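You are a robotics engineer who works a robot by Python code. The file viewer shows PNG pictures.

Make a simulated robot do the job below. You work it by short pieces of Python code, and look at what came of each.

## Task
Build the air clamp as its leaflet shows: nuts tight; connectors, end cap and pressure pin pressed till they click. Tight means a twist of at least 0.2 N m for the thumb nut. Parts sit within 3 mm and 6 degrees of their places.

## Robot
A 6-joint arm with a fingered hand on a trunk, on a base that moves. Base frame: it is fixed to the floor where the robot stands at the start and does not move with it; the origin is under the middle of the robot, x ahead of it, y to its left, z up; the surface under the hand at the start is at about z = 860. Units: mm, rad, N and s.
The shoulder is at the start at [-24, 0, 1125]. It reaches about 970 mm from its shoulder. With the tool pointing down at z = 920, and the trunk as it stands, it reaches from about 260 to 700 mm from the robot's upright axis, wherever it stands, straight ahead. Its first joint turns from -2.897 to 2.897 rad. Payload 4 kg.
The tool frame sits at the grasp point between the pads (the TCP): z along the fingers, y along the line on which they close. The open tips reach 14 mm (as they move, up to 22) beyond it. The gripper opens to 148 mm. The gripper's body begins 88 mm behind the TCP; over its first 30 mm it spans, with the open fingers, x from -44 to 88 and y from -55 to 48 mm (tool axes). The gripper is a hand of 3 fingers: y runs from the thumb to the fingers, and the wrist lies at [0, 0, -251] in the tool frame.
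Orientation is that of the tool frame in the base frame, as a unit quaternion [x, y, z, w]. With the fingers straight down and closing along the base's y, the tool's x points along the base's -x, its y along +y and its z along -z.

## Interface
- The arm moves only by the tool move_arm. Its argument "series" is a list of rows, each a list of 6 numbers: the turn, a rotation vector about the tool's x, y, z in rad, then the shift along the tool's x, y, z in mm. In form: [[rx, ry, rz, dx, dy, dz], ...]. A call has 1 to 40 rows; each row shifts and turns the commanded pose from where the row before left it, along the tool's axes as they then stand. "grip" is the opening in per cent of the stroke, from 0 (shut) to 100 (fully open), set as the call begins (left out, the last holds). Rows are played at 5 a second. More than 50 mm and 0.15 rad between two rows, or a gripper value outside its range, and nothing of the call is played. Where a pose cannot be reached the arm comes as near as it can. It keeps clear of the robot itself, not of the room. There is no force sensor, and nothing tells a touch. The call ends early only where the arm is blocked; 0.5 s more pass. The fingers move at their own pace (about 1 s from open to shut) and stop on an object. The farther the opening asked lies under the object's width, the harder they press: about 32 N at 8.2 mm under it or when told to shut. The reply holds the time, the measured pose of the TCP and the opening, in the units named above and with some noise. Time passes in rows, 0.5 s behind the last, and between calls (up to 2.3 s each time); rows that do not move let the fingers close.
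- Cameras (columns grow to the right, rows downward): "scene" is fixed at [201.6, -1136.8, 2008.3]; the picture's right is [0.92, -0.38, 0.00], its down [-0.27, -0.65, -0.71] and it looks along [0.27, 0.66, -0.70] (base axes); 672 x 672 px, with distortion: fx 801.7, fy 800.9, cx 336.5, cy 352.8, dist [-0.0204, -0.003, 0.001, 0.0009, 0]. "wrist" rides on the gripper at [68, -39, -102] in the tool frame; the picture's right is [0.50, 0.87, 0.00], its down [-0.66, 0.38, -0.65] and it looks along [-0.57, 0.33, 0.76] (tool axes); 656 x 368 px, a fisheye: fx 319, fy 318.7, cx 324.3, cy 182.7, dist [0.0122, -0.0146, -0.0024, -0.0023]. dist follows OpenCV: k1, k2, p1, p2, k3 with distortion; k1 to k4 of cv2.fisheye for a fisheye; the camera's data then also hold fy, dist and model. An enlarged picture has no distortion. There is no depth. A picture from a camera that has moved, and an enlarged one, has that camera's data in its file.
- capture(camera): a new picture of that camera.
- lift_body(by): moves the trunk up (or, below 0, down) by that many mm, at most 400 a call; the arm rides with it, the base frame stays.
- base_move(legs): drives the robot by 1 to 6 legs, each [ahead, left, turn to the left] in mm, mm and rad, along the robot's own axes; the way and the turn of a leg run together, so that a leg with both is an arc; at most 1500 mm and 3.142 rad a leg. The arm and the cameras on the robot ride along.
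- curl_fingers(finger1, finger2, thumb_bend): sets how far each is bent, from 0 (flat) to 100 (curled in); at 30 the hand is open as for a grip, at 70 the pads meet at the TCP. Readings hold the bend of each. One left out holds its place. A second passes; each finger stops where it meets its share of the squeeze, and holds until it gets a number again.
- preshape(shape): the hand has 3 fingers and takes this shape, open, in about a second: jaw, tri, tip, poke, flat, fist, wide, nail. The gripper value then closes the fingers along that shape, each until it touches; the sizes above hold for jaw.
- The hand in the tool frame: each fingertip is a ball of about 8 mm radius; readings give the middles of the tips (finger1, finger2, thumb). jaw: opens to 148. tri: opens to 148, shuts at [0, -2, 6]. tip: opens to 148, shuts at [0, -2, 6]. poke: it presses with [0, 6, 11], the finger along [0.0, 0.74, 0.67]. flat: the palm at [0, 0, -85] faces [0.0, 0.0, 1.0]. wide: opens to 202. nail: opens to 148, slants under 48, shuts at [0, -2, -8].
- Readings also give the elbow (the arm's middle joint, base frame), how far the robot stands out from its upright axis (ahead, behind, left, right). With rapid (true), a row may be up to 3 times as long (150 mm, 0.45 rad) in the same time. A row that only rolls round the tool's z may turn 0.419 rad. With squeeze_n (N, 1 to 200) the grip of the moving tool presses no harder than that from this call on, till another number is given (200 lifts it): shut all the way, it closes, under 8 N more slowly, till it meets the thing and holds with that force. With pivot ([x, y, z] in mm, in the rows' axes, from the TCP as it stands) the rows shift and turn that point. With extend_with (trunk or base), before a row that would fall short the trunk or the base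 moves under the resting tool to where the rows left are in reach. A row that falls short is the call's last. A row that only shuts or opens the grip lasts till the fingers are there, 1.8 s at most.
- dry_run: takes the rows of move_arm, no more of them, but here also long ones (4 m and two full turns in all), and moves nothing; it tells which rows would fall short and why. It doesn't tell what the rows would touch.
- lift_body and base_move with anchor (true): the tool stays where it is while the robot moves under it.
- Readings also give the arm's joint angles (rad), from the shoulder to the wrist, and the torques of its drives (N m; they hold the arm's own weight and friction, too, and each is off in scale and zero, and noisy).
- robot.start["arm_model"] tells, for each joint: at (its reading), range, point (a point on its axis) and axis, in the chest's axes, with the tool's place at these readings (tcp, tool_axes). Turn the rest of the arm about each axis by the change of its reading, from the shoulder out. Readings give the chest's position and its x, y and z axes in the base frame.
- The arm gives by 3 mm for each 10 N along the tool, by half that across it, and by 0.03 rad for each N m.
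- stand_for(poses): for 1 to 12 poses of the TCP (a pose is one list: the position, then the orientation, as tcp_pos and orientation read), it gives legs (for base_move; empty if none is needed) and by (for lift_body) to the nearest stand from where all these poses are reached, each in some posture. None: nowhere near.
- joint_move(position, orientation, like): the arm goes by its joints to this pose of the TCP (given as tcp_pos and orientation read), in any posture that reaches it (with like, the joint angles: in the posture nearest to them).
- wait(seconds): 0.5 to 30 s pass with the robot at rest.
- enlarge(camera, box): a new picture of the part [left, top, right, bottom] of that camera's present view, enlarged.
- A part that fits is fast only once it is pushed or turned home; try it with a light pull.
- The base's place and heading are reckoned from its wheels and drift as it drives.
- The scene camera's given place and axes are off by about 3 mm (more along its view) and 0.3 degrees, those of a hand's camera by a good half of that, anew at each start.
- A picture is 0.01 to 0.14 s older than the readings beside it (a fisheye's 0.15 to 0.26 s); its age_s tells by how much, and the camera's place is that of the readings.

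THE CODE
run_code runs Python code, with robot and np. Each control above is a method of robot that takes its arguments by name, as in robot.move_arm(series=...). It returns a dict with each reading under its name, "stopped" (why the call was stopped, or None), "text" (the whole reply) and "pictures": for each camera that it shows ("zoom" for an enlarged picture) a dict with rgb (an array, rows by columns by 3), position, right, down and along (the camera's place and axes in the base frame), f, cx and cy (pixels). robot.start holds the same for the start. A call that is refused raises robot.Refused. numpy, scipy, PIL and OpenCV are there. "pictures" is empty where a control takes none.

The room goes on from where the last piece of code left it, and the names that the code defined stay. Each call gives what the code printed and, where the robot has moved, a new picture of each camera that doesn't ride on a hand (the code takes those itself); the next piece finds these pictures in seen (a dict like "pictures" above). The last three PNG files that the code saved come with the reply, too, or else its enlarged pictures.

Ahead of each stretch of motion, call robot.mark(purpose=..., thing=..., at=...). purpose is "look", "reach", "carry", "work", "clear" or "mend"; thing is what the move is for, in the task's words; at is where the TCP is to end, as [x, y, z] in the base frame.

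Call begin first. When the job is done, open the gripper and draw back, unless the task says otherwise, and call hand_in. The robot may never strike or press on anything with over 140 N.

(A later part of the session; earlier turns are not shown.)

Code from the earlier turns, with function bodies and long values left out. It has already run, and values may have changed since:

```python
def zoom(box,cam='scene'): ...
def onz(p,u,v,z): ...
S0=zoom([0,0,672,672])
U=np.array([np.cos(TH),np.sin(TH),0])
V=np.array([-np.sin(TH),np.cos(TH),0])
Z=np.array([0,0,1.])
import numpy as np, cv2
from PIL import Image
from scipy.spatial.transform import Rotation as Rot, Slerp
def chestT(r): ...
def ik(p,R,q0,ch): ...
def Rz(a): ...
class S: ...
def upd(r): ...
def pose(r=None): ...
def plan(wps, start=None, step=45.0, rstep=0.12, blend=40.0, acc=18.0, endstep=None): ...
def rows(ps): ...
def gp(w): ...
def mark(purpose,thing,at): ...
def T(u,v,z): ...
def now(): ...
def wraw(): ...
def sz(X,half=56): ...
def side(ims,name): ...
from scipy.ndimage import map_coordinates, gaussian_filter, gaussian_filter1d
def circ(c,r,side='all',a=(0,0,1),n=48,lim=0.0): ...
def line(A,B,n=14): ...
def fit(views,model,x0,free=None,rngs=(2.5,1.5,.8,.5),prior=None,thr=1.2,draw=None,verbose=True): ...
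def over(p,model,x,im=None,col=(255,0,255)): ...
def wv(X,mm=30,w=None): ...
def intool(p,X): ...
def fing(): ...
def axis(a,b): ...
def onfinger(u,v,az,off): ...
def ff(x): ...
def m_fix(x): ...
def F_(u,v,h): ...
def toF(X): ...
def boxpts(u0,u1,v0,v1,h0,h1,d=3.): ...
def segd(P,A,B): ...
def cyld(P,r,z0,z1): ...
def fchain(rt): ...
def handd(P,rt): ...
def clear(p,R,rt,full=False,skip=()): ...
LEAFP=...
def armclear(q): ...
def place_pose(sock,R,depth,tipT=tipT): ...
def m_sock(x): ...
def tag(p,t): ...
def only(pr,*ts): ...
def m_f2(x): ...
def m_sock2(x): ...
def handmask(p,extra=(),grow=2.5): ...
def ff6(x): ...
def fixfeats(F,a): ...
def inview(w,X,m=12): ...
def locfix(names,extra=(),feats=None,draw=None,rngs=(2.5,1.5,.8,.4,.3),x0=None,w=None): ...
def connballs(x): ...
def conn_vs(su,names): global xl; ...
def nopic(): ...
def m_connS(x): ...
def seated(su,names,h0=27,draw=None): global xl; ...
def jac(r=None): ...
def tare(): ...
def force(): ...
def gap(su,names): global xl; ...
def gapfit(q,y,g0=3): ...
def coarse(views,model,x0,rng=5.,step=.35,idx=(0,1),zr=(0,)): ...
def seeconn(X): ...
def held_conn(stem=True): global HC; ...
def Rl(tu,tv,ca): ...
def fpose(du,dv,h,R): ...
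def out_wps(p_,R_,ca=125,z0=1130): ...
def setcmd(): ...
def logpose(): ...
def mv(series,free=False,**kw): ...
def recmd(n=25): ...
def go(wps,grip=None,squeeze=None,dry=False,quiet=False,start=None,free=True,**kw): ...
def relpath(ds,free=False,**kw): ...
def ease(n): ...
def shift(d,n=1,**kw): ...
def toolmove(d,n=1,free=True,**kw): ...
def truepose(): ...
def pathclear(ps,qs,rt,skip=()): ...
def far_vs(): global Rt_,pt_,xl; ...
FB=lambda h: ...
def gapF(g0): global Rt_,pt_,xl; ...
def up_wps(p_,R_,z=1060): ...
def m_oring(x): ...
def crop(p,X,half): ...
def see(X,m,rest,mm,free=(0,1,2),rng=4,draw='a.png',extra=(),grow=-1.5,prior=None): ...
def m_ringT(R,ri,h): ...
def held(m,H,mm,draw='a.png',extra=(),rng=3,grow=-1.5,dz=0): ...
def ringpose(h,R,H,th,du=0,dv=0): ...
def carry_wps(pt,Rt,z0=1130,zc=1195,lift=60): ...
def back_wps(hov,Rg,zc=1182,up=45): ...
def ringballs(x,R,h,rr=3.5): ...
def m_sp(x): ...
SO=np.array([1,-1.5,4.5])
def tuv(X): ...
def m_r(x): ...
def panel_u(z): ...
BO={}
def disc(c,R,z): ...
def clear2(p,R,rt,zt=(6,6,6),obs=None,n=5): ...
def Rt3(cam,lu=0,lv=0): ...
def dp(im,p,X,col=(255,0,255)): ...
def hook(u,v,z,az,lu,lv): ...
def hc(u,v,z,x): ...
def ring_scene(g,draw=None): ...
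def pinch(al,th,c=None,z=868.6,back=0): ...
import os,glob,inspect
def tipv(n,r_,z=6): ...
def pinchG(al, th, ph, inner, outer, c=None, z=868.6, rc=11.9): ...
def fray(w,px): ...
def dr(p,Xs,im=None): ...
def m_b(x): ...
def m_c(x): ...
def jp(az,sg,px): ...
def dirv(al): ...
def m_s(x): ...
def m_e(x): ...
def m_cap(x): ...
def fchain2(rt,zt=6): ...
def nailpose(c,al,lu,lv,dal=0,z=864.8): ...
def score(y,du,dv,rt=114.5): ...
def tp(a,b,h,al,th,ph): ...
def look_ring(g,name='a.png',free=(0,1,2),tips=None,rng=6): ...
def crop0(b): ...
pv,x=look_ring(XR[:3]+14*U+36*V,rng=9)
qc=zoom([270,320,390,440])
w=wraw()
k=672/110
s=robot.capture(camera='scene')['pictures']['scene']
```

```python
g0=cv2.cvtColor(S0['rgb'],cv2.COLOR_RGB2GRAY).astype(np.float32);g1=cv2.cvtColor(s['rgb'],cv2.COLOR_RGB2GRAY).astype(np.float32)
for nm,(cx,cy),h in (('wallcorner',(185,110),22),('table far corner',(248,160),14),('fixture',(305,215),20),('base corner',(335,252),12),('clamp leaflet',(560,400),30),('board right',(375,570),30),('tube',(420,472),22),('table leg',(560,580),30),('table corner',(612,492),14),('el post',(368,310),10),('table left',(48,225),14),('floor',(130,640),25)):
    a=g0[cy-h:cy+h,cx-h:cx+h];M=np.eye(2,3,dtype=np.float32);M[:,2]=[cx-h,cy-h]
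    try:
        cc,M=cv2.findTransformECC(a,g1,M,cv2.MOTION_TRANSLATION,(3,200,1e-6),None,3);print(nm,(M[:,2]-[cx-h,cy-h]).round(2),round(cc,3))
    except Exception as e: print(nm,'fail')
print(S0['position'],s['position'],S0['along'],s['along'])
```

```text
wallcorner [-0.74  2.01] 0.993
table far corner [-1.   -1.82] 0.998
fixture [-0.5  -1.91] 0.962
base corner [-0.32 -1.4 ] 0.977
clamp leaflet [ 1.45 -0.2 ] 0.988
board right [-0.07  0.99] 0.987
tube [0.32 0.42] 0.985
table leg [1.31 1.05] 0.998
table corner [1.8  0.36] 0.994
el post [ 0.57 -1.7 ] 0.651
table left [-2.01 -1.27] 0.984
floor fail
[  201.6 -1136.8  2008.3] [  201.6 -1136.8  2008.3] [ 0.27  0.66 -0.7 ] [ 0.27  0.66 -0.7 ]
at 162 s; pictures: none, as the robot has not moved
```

```python
P0=T(407.7,-314.6,0);Rl_=Rz(np.radians(2.85));D_=19*U+33.5*V
tf=lambda P:(P-P0)@Rl_.T+P0+D_
BO0={k:v.copy() for k,v in BO.items()};LEAFP0=LEAFP.copy()
for k in ('panel','gusset'): BO[k]=np.c_[tf(BO0[k][:,:3]),BO0[k][:,3]]
LEAFP=tf(LEAFP0)
XR=x.copy();RC2=np.r_[XR[:2],866.5]
def m_e(x): return [line(T(545,x[0],XR[2]-4),T(556,x[0]+.55,XR[2]-4),10),line(T(470,x[0]-3.7,XR[2]-4),T(482,x[0]-3.1,XR[2]-4),10)]
xf=fit([pv],m_e,[-276.],rngs=(3,1.5,.5));print('model edge at u=545',tuv(tf(T(526,-315.6,0)[None])[0]))
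q0=np.array(S.r['joint angles']);ch=chestT(S.r)
for al in (-90,-80):
  for lu in (0,5):
    for lv in (-16,-20,-24):
        p,R=nailpose(RC2,al,lu,lv,0,z=864.5);q,e=ik(p,R,q0,ch);print(al,lu,lv,clear2(p,R,116,n=4),armclear(q))
```

```text
fit [-276.03] sd [0.01] n 4 / 20 inl 4 med 0.008
model edge at u=545 [ 544.9 -276.2    0. ]
-90 0 -16 [(4.5, 'panel', 'palm'), (16.2, 'panel', 'th'), (20.0, 'board', 'f2'), (20.2, 'board', 'f1')] 4.6
-90 0 -20 [(10.1, 'panel', 'palm'), (17.7, 'board', 'f2'), (17.9, 'board', 'f1'), (18.0, 'panel', 'th')] 11.1
-90 0 -24 [(15.2, 'board', 'f2'), (15.4, 'board', 'f1'), (16.0, 'panel', 'palm'), (20.7, 'panel', 'th')] 17.4
-90 5 -16 [(8.7, 'panel', 'palm'), (18.5, 'board', 'f1'), (21.4, 'board', 'f2'), (21.8, 'panel', 'wrist')] 8.8
-90 5 -20 [(14.0, 'panel', 'palm'), (16.1, 'board', 'f1'), (19.3, 'board', 'f2'), (24.3, 'cap', 'f1')] 14.9
-90 5 -24 [(13.4, 'board', 'f1'), (16.9, 'board', 'f2'), (19.6, 'panel', 'palm'), (21.1, 'cap', 'f1')] 21.0
-80 0 -16 [(6.4, 'panel', 'palm'), (14.8, 'board', 'f2'), (14.8, 'panel', 'th'), (20.1, 'panel', 'wrist')] 6.4
-80 0 -20 [(12.0, 'panel', 'palm'), (12.3, 'board', 'f2'), (16.8, 'panel', 'th'), (20.5, 'ped', 'f2')] 12.7
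-80 0 -24 [(9.5, 'board', 'f2'), (17.3, 'ped', 'f2'), (17.7, 'panel', 'palm'), (19.0, 'panel', 'th')] 19.0
-80 5 -16 [(10.9, 'panel', 'palm'), (16.2, 'board', 'f2'), (21.4, 'panel', 'th'), (22.6, 'panel', 'wrist')] 10.9
-80 5 -20 [(13.9, 'board', 'f2'), (16.2, 'panel', 'palm'), (22.6, 'ped', 'f2'), (23.0, 'panel', 'th')] 17.0
-80 5 -24 [(11.3, 'board', 'f2'), (19.1, 'ped', 'f2'), (20.8, 'board', 'f1'), (21.6, 'panel', 'palm')] 22.9
at 162 s; pictures: none, as the robot has not moved
```

```python
pg,Rg=nailpose(RC2,-90,2,-19,0,z=861.5)
p_,R_=S.cmd;Rm=Slerp([0,1],Rot.from_matrix([R_,Rg]))
spot=T(514,-362,944)
wps=[(p_+Z*13-V*2,R_),(T(526,-315,903),Rm(.4).as_matrix()),(spot,Rg)]
ps,qs=go(wps,dry=True,step=35,acc=12,blend=8,rstep=.14)
for (a,B),q in list(zip(ps,qs)): print(tuv(a).round(),clear2(a,B,[21.5,-1,16],n=2),armclear(q))
print('open',[clear2(spot+Rg[:,2]*d,Rg,r_,n=3) for r_,d in ((82,0),(50,8),(20,8))])
hov=pg-Rg[:,2]*27
ps2,qs2=go([(hov-Rg[:,2]*22-V*8,Rg),(hov,Rg)],dry=True,start=(spot,Rg),step=30,acc=12,blend=15)
for (a,B),q in list(zip(ps2,qs2)): print(tuv(a).round(),clear2(a,B,120,n=2),armclear(q))
```

```text
ik err 0.0 margins [1.89, 1.51, 0.91, 2.35, 0.63, 2.48] end [0.97, 0.48, 0.0, 1.49, 0.31, 1.38, 0.47] rows 9
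every row is in reach
[ 540. -286.  873.] [(10.2, 'panel', 'cam'), (20.5, 'panel', 'th')] 13.0
[ 539. -288.  884.] [(4.6, 'panel', 'cam'), (16.5, 'panel', 'th')] 6.9
[ 536. -295.  890.] [(5.4, 'panel', 'cam'), (13.9, 'panel', 'th')] 7.7
[ 531. -305.  896.] [(9.6, 'panel', 'cam'), (12.2, 'panel', 'th')] 9.2
[ 526. -315.  903.] [(12.8, 'panel', 'th'), (17.1, 'panel', 'cam')] 9.8
[ 523. -326.  913.] [(17.6, 'panel', 'th'), (28.1, 'panel', 'cam')] 14.5
[ 520. -338.  923.] [(24.8, 'panel', 'th'), (28.4, 'cap', 'f1')] 21.6
[ 517. -350.  934.] [(25.1, 'cap', 'f1'), (33.5, 'panel', 'th')] 30.1
[ 515. -358.  940.] [(27.7, 'cap', 'f1'), (40.2, 'panel', 'th')] 36.7
[ 514. -362.  944.] [(30.3, 'cap', 'f1'), (43.8, 'panel', 'th')] 40.4
open [[(11.5, 'panel', 'th'), (14.3, 'cap', 'f1'), (37.4, 'ped', 'f2')], [(17.2, 'cap', 'f1'), (28.5, 'panel', 'th'), (34.1, 'ped', 'f2')], [(23.4, 'cap', 'f1'), (28.0, 'cap', 'f2'), (39.4, 'panel', 'th')]]
ik err 0.0 margins [1.89, 1.58, 0.84, 2.51, 0.63, 2.53] end [0.89, 0.44, 0.0, 1.72, 0.35, 1.17, 0.47] rows 5
every row is in reach
[ 514. -362.  944.] [(33.1, 'panel', 'th'), (39.8, 'cap', 'f1')] 40.4
[ 514. -355.  938.] [(26.5, 'panel', 'th'), (37.8, 'cap', 'f1')] 34.0
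[ 515. -341.  925.] [(15.7, 'panel', 'th'), (30.0, 'cap', 'f1')] 23.9
[ 515. -323.  910.] [(12.0, 'panel', 'th'), (24.5, 'cap', 'f1')] 19.1
[ 515. -311.  895.] [(13.4, 'panel', 'th'), (18.8, 'panel', 'palm')] 19.4
[ 515. -306.  887.] [(14.2, 'panel', 'palm'), (14.3, 'panel', 'th')] 15.0
at 162 s; pictures: scene
```

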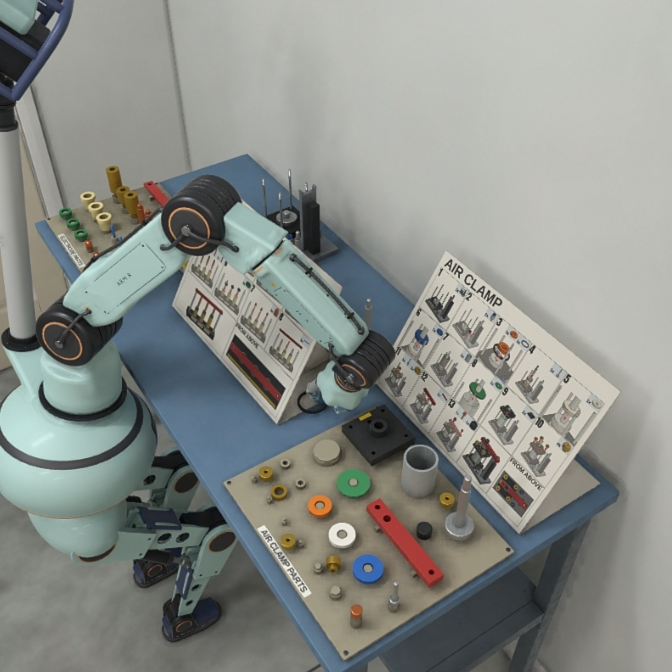

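```python
wps=[(p_+Z*9.5+U*2.5-V*2,R_),(T(530,-317,899),Rm(.4).as_matrix()),(spot,Rg)]
mark('mend','O-ring',spot)
go(wps,step=35,acc=10,blend=6,rstep=.14)
r=upd(robot.preshape(shape='nail'));print(r['bend'],r['fingertips'])
mark('mend','O-ring',hov)
ps=plan([(hov-Rg[:,2]*22-V*10,Rg),(hov,Rg)],start=S.cmd,step=24,acc=7,blend=15)
mv([[0]*6]*3+rows(ps),free=True,grip=gp(15),squeeze_n=30);fing();tare()
NT=(('th',np.array([0,-15.7,-8.4])),('mid',np.array([0,0,.4])))
pv,x=look_ring(XR[:3],tips=NT)
```

```text
at [ 572.8 -258.6  944.7] err [0.1 0.7 0.7] rot err [5.0, -3.0, 3.0] cmd err [0.  0.1 0. ] w 15.5 t 164.5
[31.0, 33.0, 31.0] [[71.2, 40.2, 6.0], [-65.5, 38.3, 8.2], [0.1, -80.9, 5.5]]
tips [[13.2, 6.4, -7.3], [-13.7, 7.0, -7.8], [-0.1, -15.4, -8.8]] centre [-0.4 -0.3 -8. ] r 15.1 w 15.2 [71.0, 71.0, 59.0]
fit [553.43, -167.31, 865.46, 0.0, 0.0] sd [0.1, 0.06, 0.26] n 98 / 141 inl 81 med 0.091
th rel ring [  0.8 -23.4  34.8] r 23.4 al -88.0
mid rel ring [  0.5 -35.4  21.4] r 35.4 al -89.0
[ 512.3 -268.   865.5] [0. 0.]
at 170 s; pictures: scene, a.png, n.png
```

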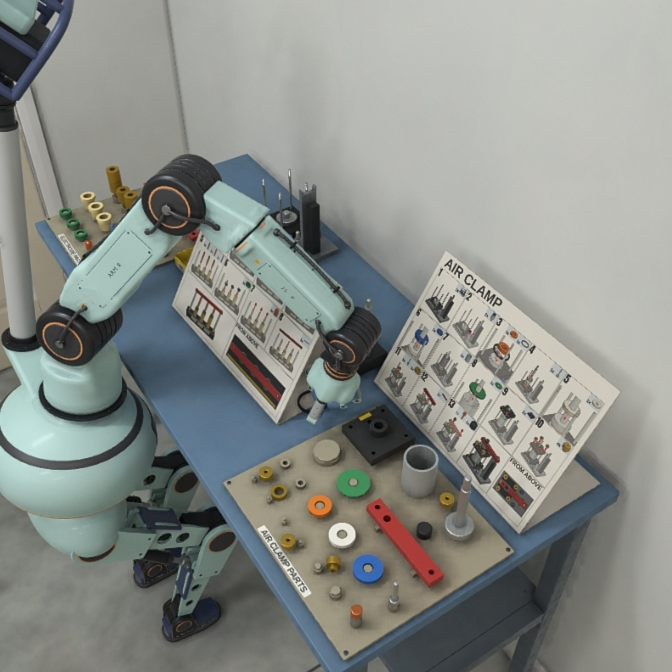

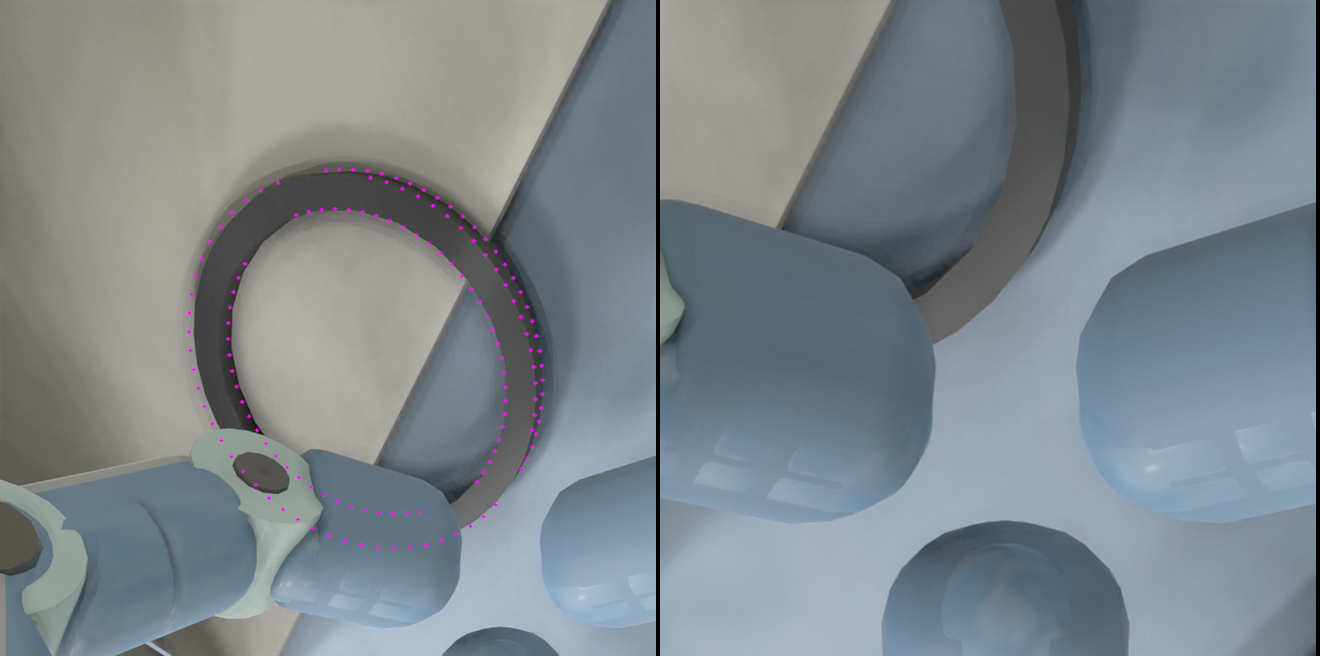

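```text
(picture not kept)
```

```python
def darkf(p,hi):
    g=p['rgb'].astype(np.float32).max(2);g=gaussian_filter(g,.8);p['_f']=np.repeat((np.clip(g,0,hi)*2)[...,None],3,2);return p
def m_osil(x):
    c=x[:3];a=axis(x[3],x[4]);R,ri,h=29.55,24.85,4
    return [circ(c,R,'far',a,n=90),circ(c-a*h,R,'near',a,n=70),circ(c,ri,'near',a,n=80,lim=-.1),circ(c-a*h,ri,'far',a,n=70,lim=.5)]
g=pv['rgb'].max(2);print([int(g[y,x_]) for x_,y in ((210,330),(188,330),(170,330),(520,380),(550,380),(570,380),(350,190),(350,160))])
for hi in (60,70):
    darkf(pv,hi);x2=fit([pv],m_osil,x,free=(0,1,2),rngs=(1.2,.8,.5,.3))
print(tuv(x2[:3]),tuv(pv['tcp']+pv['Rt']@[0,0,.4]-x2[:3]))
side([over(pv,m_osil,x2)],'a.png');nopic()
```

```text
[30, 106, 123, 43, 47, 93, 30, 77]
fit [552.78, -167.24, 863.52, 0.0, 0.0] sd [0.06, 0.04, 0.15] n 111 / 155 inl 102 med 0.072
fit [552.74, -167.22, 863.46, 0.0, 0.0] sd [0.05, 0.03, 0.11] n 114 / 155 inl 107 med 0.063
[ 511.6 -267.8  863.5] [  1.2 -35.6  23.4]
at 170 s; pictures: a.png, n.png
```

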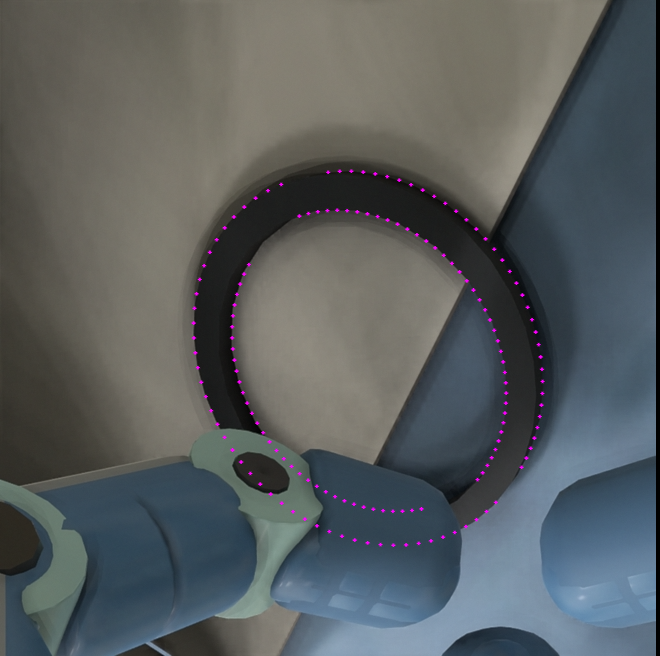

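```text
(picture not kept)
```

```python
def fit_oring(pv,x,free=(0,1,2),hi=68):
    darkf(pv,hi);return fit([pv],m_osil,x,free=free,rngs=(1.5,.8,.5,.3))
cur=pv['tcp']+pv['Rt']@[0,0,.4]-x2[:3];tgt=29.6*dirv(-90)+Z*-4.0;d=tgt-cur
a=S.cmd[1][:,2];L=d[2]/a[2];lat=d-a*L;print(L,tuv(lat))
mark('mend','O-ring',S.cmd[0]+d)
relpath([lat*.7+a*L*.25,lat*.3+a*L*.3,a*L*.25,a*L*.2]);force();fing()
pv=handmask(wv(x2[:3],mm=45),grow=-.5);x3=coarse([darkf(pv,68)],m_osil,x2,rng=4,zr=(-2,0,2));x3=fit_oring(pv,x3,free=(0,1,2,3,4))
print(tuv(x3[:3]),tuv(pv['tcp']+pv['Rt']@[0,0,.4]-x3[:3]))
z=wv(pv['tcp'],mm=22);g_=lambda im:np.clip((im/255.)**.6*255,0,255).astype(np.uint8)
side([g_(over(pv,m_osil,x3)),g_(z['rgb'])],'a.png');side([sz(pv['tcp'],30)],'b.png');nopic()
```

```text
28.96115477608713 [-0.2 -3.4  0. ]
at [561.7, -198.2, 861.8] w 15.9 t 171.4
force on hand [ 1.9 -2.3  7.4] moment [0.27 0.09 0.04]
tips [[13.4, 6.0, -9.9], [-13.3, 7.3, -9.5], [-0.1, -15.4, -8.8]] centre [-0.3 -0.3 -9.4] r 15.1 w 15.9 [72.0, 72.0, 59.0]
fit [553.5, -168.86, 864.11, -8.44, -6.25] sd [0.04, 0.02, 0.07, 1.92, 1.5] n 94 / 155 inl 90 med 0.038
[ 512.1 -269.6  864.1] [  2.5 -30.2  -2.7]
at 171 s; pictures: scene, a.png, b.png, n.png
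```

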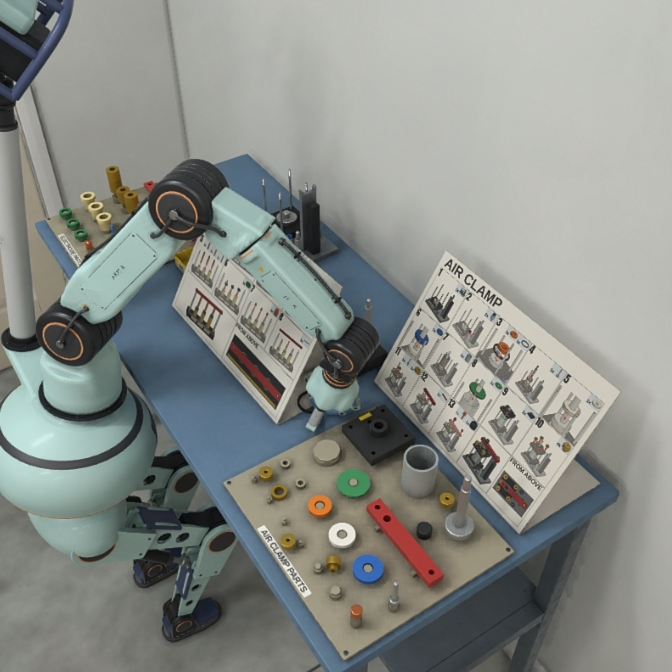

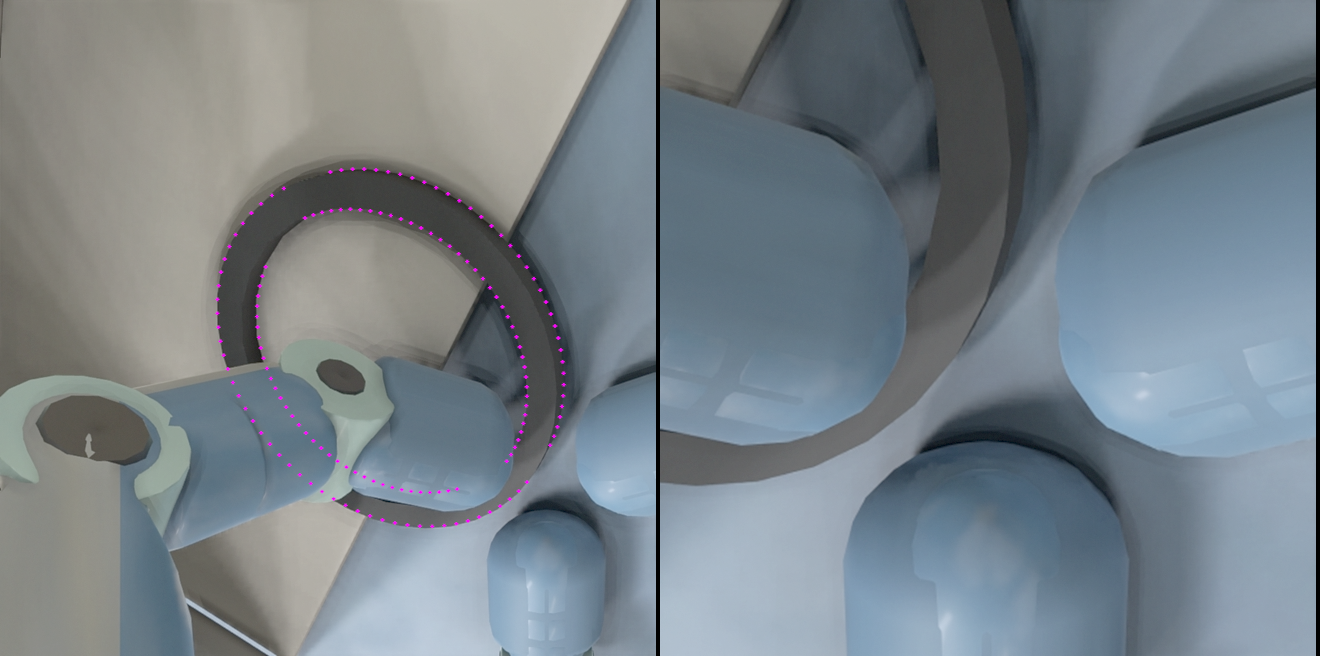

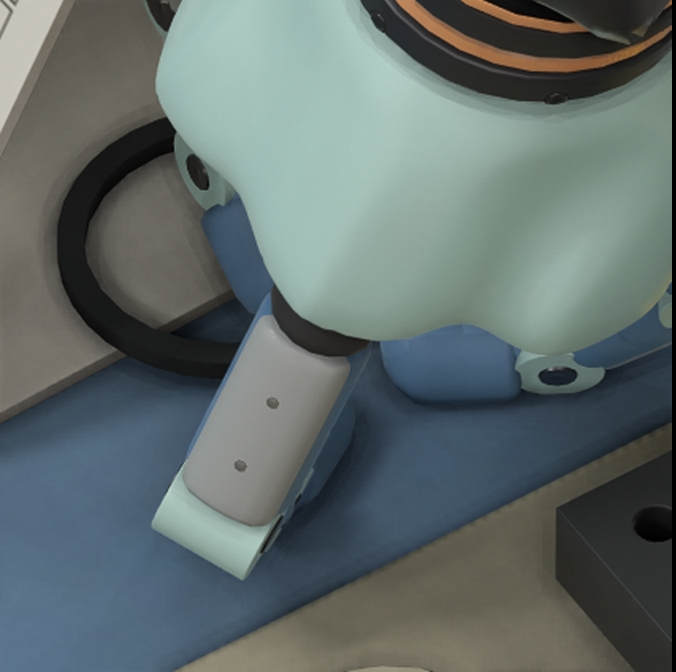

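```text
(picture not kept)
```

```python
mark('mend','O-ring',S.cmd[0])
relpath([Z*.8],grip=0,squeeze_n=5);force();fing()
def chk(x0,free=(0,1,2,3,4),rng=4):
    pv=handmask(wv(x0[:3],mm=45),grow=-.5);x3=coarse([darkf(pv,68)],m_osil,x0,rng=rng,zr=(-2,0,2));x3=fit_oring(pv,x3,free=free)
    print(tuv(x3[:3]),tuv(pv['tcp']+pv['Rt']@[0,0,.4]-x3[:3]),'in tool',intool(pv,x3[:3]),(pv['Rt'].T@axis(x3[3],x3[4])).round(3))
    z=wv(pv['tcp'],mm=22);side([g_(over(pv,m_osil,x3)),g_(z['rgb'])],'a.png');nopic();return pv,x3
pv,x4=chk(x3)
```

```text
at [562.5, -198.5, 860.7] w 5.7 t 172.5
force on hand [0.9 0.2 4.9] moment [-0.11  0.09  0.  ]
tips [[8.0, 4.4, -10.2], [-7.0, 5.3, -9.3], [0.4, -11.0, -7.7]] centre [ 0.1 -1.3 -9.1] r 9.7 w 5.7 [74.0, 74.0, 62.0]
fit [555.1, -168.79, 864.85, -12.18, -14.06] sd [0.3, 0.14, 0.61, 8.89, 14.0] n 79 / 155 inl 55 med 0.125
[ 513.6 -269.8  864.8] [  1.7 -30.4  -4.5] in tool [ -1.49 -30.28   5.99] [-0.05 -0.31 -0.95]
at 173 s; pictures: scene, a.png, n.png
```

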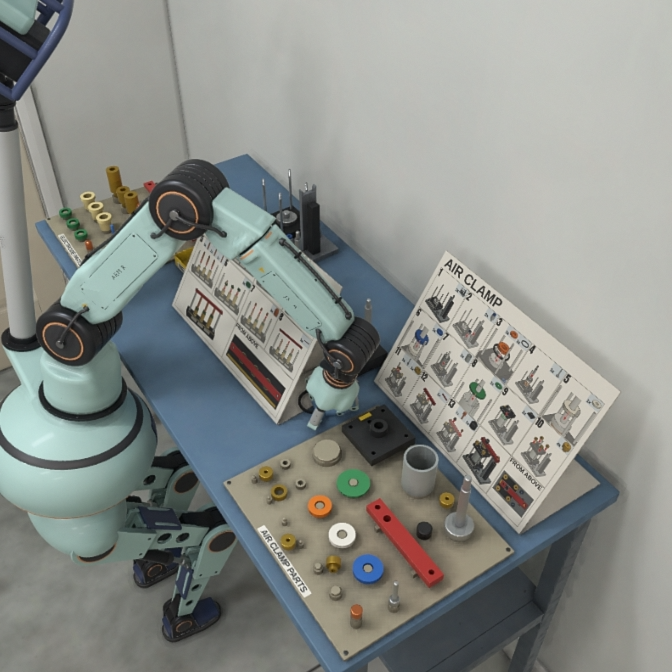

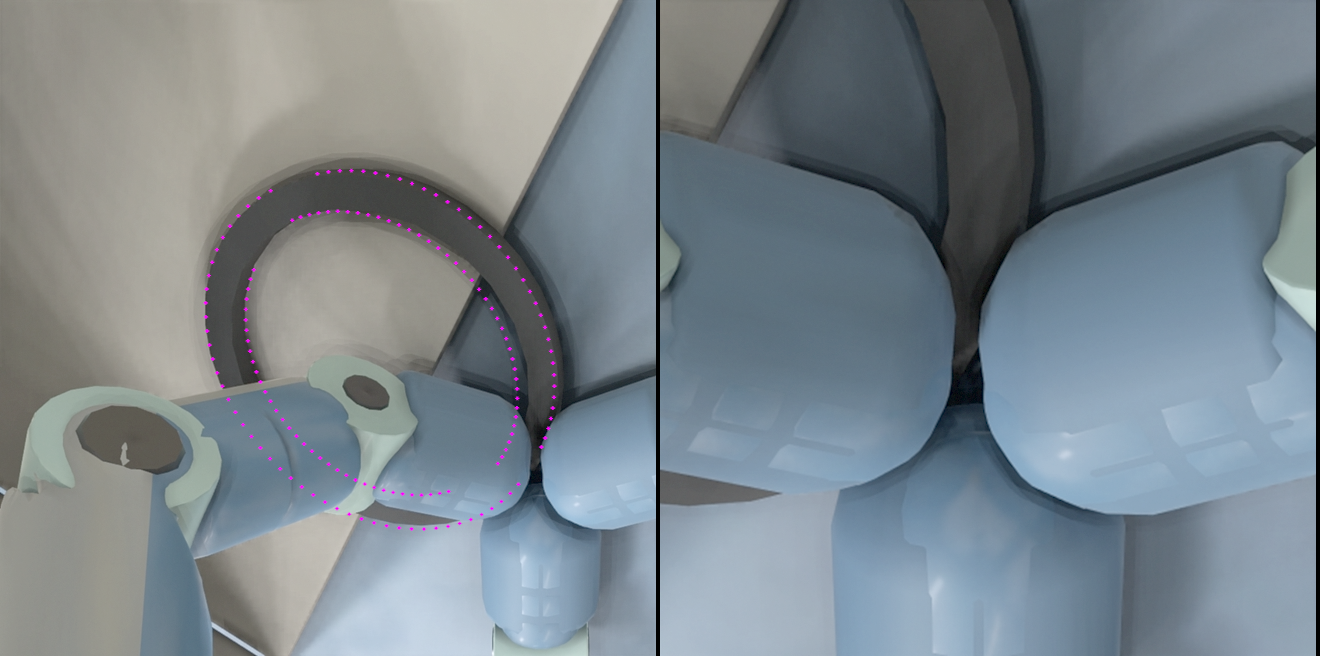

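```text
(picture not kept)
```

```python
mark('mend','O-ring',S.cmd[0]-a*16)
relpath([-a*4,-a*6,-a*6]);fing()
w=wraw();Image.fromarray(w['rgb']).resize((1312,736)).save('b.png')
side([sz(pose()[0],35),wv(pose()[0],mm=22)],'a.png');nopic()
```

```text
at [562.8, -204.6, 876.7] w 4.8 t 173.6
tips [[8.3, 5.4, -8.9], [-6.6, 5.2, -9.6], [0.4, -11.0, -7.7]] centre [ 0.9 -1.2 -8.7] r 9.9 w 4.8 [74.0, 75.0, 62.0]
at 174 s; pictures: scene, b.png, a.png, n.png
```

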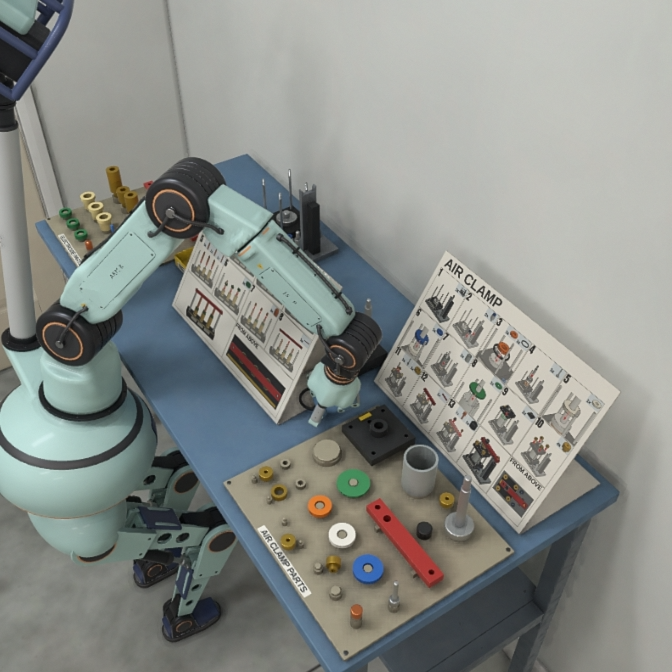

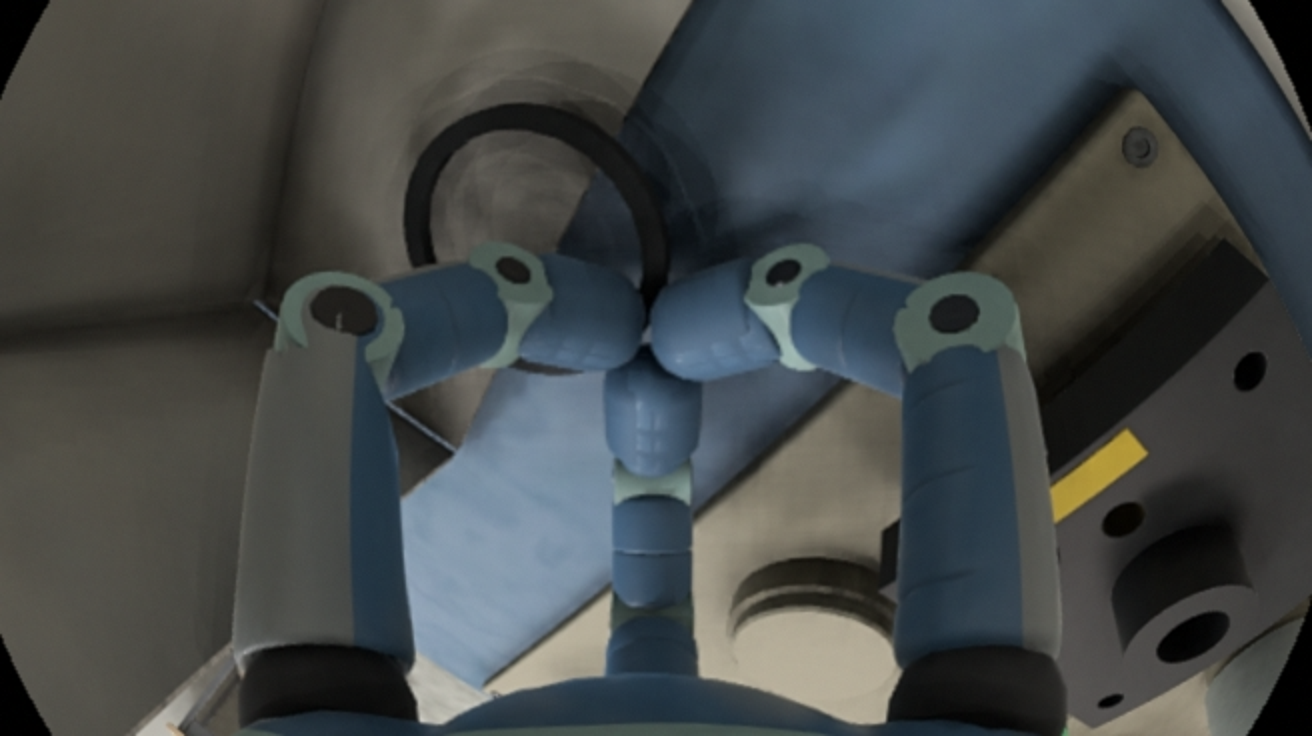

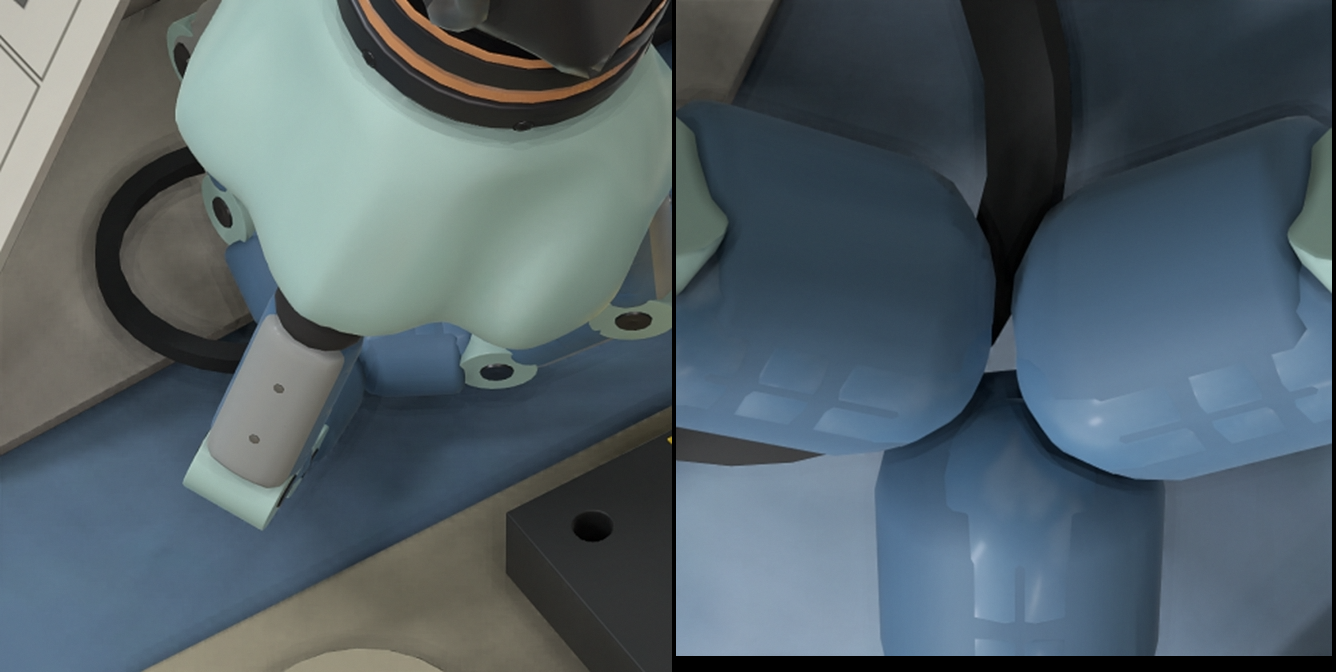

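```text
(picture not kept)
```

```python
def heldO(H,name='a.png',rng=3):
    p0_,R0_=pose();p=handmask(wv(p0_+R0_@H[0],mm=45),grow=1.0);darkf(p,HI);aa=p['Rt']@H[1];aa=aa*np.sign(aa[2])
    x=coarse([p],m_osil,np.r_[p['tcp']+p['Rt']@H[0],aa[0]/aa[2]*1000,aa[1]/aa[2]*1000],rng=rng,step=.3);x=fit([p],m_osil,x,rngs=(1.5,1,.6,.4,.3))
    H=(intool(p,x[:3]),p['Rt'].T@axis(x[3],x[4]));print('held',H[0],H[1].round(3).tolist(),'t',S.r['time'])
    side([g_(over(p,m_osil,x))],name);nopic();return H,p,x
HI=48
H0,p,x=heldO((np.array([-1.5,-30.3,6.]),np.array([-.04,-.32,-.95])))
now();now();H1,p,x=heldO(H0);fing()
```

```text
fit [555.78, -175.63, 878.41, 43.91, -23.55] sd [0.11, 0.05, 0.26, 3.76, 7.28] n 91 / 155 inl 72 med 0.060
held [ -1.13 -28.72   8.09] [0.005, -0.295, -0.956] t 173.6
fit [555.71, -175.09, 877.86, 42.56, -35.82] sd [0.15, 0.08, 0.36, 4.78, 9.58] n 92 / 155 inl 71 med 0.072
held [ -1.22 -28.97   8.47] [0.001, -0.284, -0.959] t 174.6
tips [[8.4, 3.0, -10.6], [-7.2, 3.9, -9.9], [-0.2, -10.9, -6.9]] centre [ 0.3 -1.6 -9.1] r 9.3 w 4.3 [74.0, 75.0, 62.0]
at 175 s; pictures: scene, a.png, n.png
```

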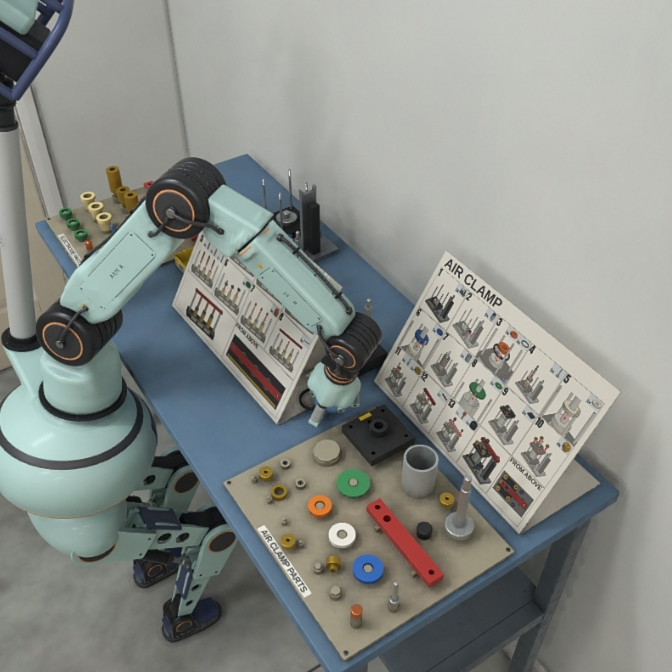

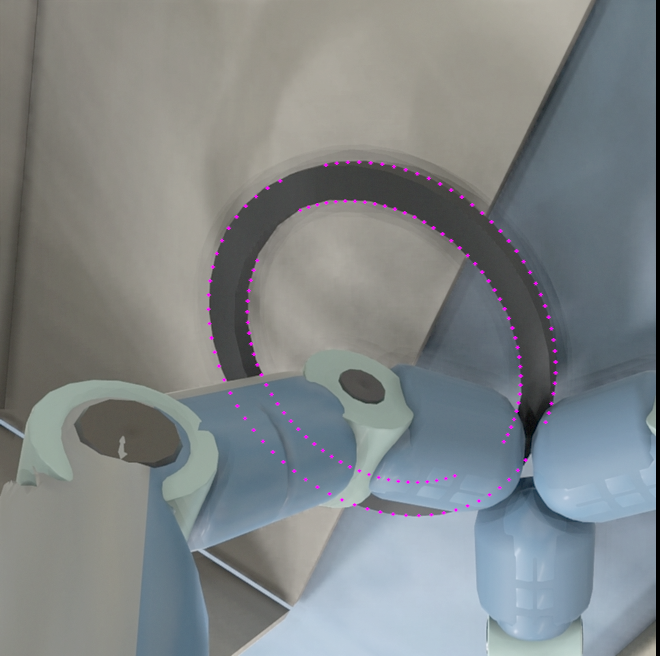

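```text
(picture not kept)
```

```python
p_,R_=S.cmd
im0=zoom([190,40,350,200],'wrist')
dest=T(500,-398,935)
wps=[(p_-a*12-V*14,R_),(T(507,-362,918),R_),(dest,R_)]
ps,qs=go(wps,dry=True,step=24,acc=7,blend=15)
for (aa,B),q in list(zip(ps,qs)): print(tuv(aa).round(),clear2(aa,B,110.5,n=2),armclear(q))
mark('mend','O-ring',dest)
go(wps,step=24,acc=7,blend=15);fing()
im1=zoom([190,40,350,200],'wrist');side([im0,im1],'b.png')
H2,p,x=heldO(H1)
```

```text
ik err 0.0 margins [1.84, 1.5, 0.83, 2.51, 0.6, 2.54] end [1.03, 0.56, 0.0, 1.4, 0.3, 1.41, 0.42] rows 8
every row is in reach
[ 514. -305.  876.] [(14.8, 'panel', 'palm'), (19.3, 'panel', 'th')] 15.7
[ 514. -310.  879.] [(18.1, 'cap', 'f1'), (19.0, 'panel', 'palm')] 19.9
[ 514. -320.  886.] [(14.3, 'cap', 'f1'), (20.8, 'board', 'f1')] 27.3
[ 512. -334.  896.] [(11.3, 'cap', 'f1'), (22.1, 'cap', 'f2')] 27.9
[ 509. -350.  908.] [(13.1, 'cap', 'f1'), (18.2, 'cap', 'f2')] 33.2
[ 506. -366.  920.] [(21.6, 'cap', 'f1'), (25.5, 'cap', 'f2')] 45.3
[ 503. -382.  928.] [(25.8, 'cap', 'f1'), (33.9, 'cap', 'f2')] 59.6
[ 501. -393.  932.] [(28.8, 'cap', 'f1'), (39.3, 'cap', 'f2')] 69.9
[ 500. -398.  935.] [(31.0, 'cap', 'f1'), (42.0, 'cap', 'f2')] 75.2
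at [ 566.3 -296.6  934. ] err [ 0.6  0.7 -1. ] rot err [-1.0, 2.0, 4.0] cmd err [ 0.1  0.1 -0.1] w 4.4 t 176.5
tips [[8.4, 3.0, -10.6], [-7.2, 3.9, -9.9], [-0.2, -10.9, -6.9]] centre [ 0.3 -1.6 -9.1] r 9.3 w 4.4 [74.0, 75.0, 62.0]
fit [559.3, -267.29, 934.01, 80.02, 127.04] sd [0.58, 0.22, 1.2, 14.16, 23.09] n 56 / 155 inl 45 med 0.137
held [ -1.03 -28.46   9.85] [0.068, -0.425, -0.903] t 176.5
at 177 s; pictures: scene, b.png, a.png, n.png
```

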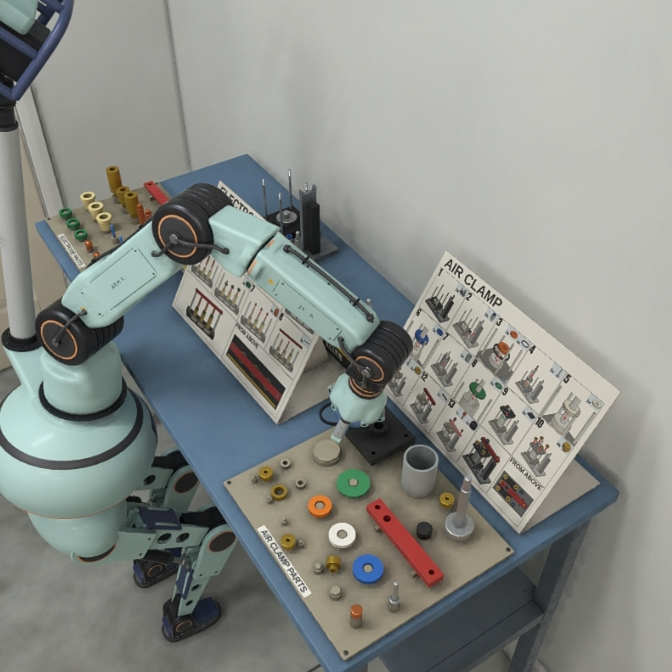

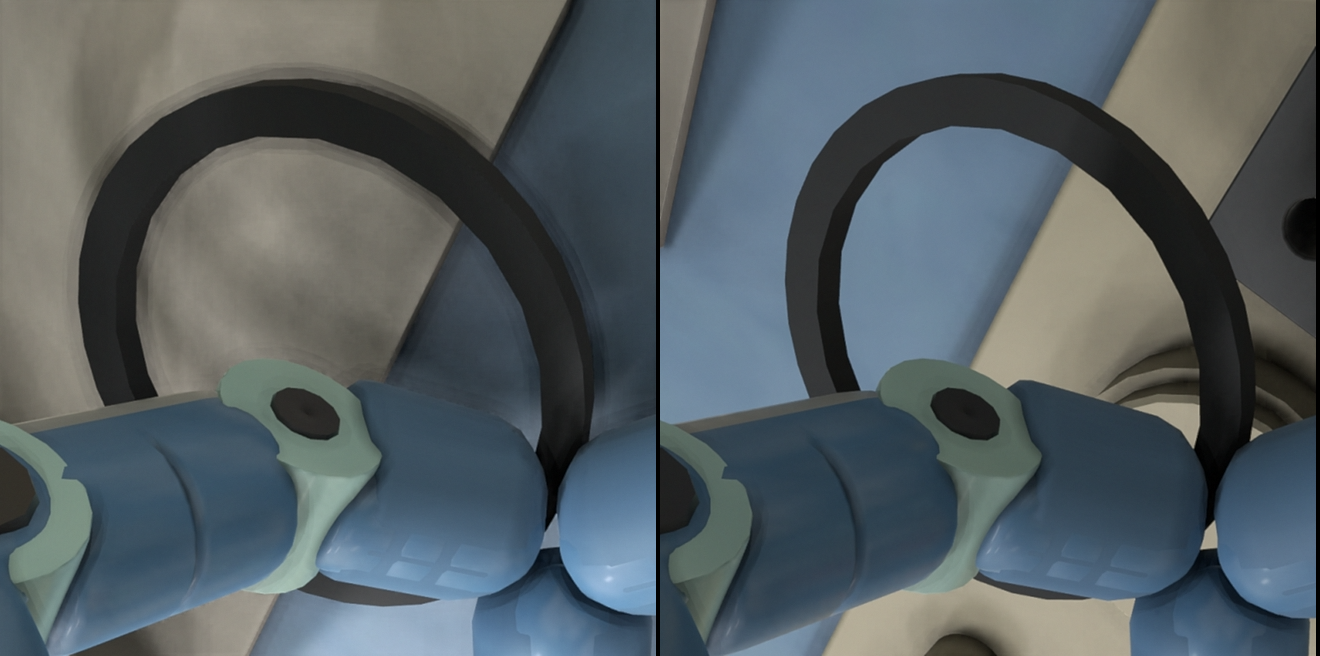

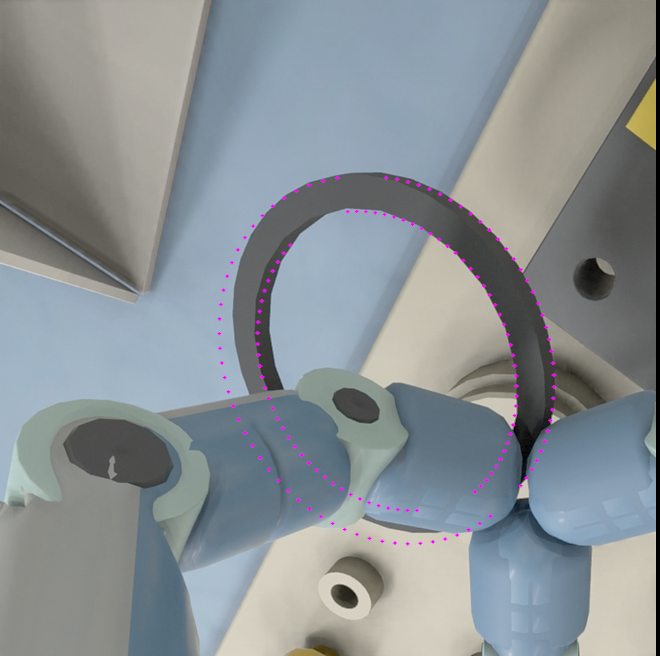

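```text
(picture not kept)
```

```python
HI=85
H2,p,x=heldO((np.array([-1,-27,13.]),np.array([.0,-.48,-.88])))
PD=np.array([530.7,-303,878.])
pp=handmask(wv(PD,mm=45),grow=1);
def m_ped(x): 
    c=x[:3];return [circ(c,23.1,'all',n=60),circ(c-Z*1.3,24.3,'near',n=60),circ(c-Z*x[3],x[4],'near',n=60),circ(c-Z*x[5],x[4],'near',n=60)]
side([g_(over(pp,m_ped,np.r_[PD,6,28,13])),g_(over(p,m_osil,x))],'a.png');nopic();print(S.r['time'])
```

```text
fit [558.26, -266.78, 929.52, -21.73, 96.77] sd [0.35, 0.18, 0.75, 5.6, 10.83] n 92 / 155 inl 71 med 0.090
held [ -1.79 -27.65  14.35] [-0.037, -0.418, -0.908] t 176.5
176.5
at 177 s; pictures: a.png, n.png
```

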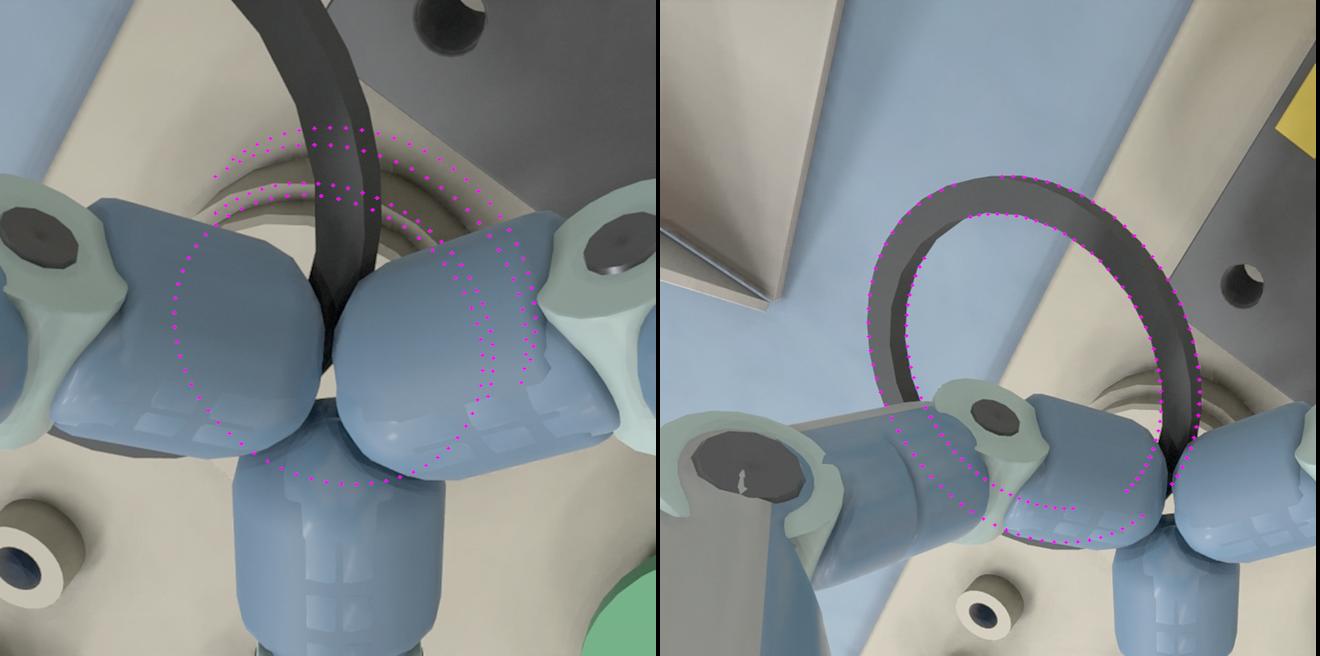

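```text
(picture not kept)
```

```python
q=sz(PD-SO,24)
def m_ped(x): 
    c=x[:3];return [circ(c,x[6],'all',n=60),circ(c-Z*x[8],x[7],'near',n=60),circ(c-Z*x[3],x[7],'near',n=60),circ(c-Z*x[3],x[4],'near',n=60),circ(c-Z*x[5],x[4],'near',n=60)]
x0=np.r_[PD[:2]-SO[:2],876.5,5.5,27,15,23.1,24.3,1.3]
x0=coarse([qa],m_ped,x0,rng=5);xp=fit([qa],m_ped,x0,free=[0,1,3,4,5,6,7,8],rngs=(1.5,1,.6,.4))
side([over(qa,m_ped,xp)[330:672,400:672].repeat(2,0).repeat(2,1)],'a.png');nopic()
```

```text
fit [529.3, -300.75, 876.5, 4.74, 26.48, 14.72, 23.83, 24.06, -0.41] sd [0.02, 0.03, 0.1, 0.06, 0.12, 0.02, 0.07, 0.12] n 151 / 180 inl 134 med 0.054
at 177 s; pictures: a.png, n.png
```

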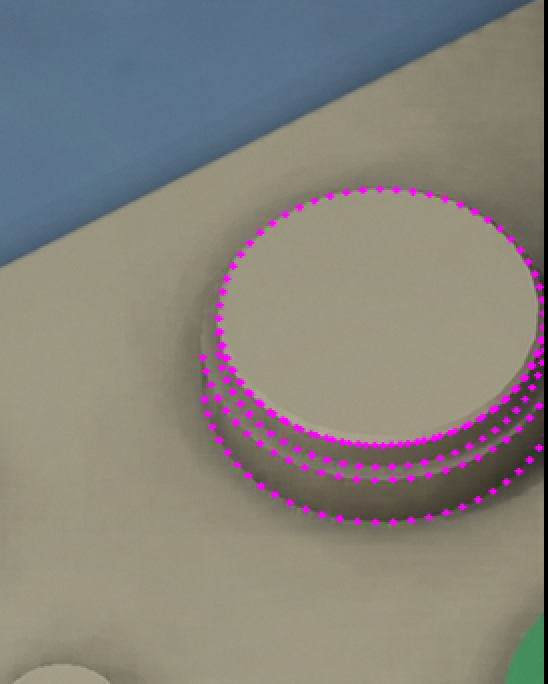

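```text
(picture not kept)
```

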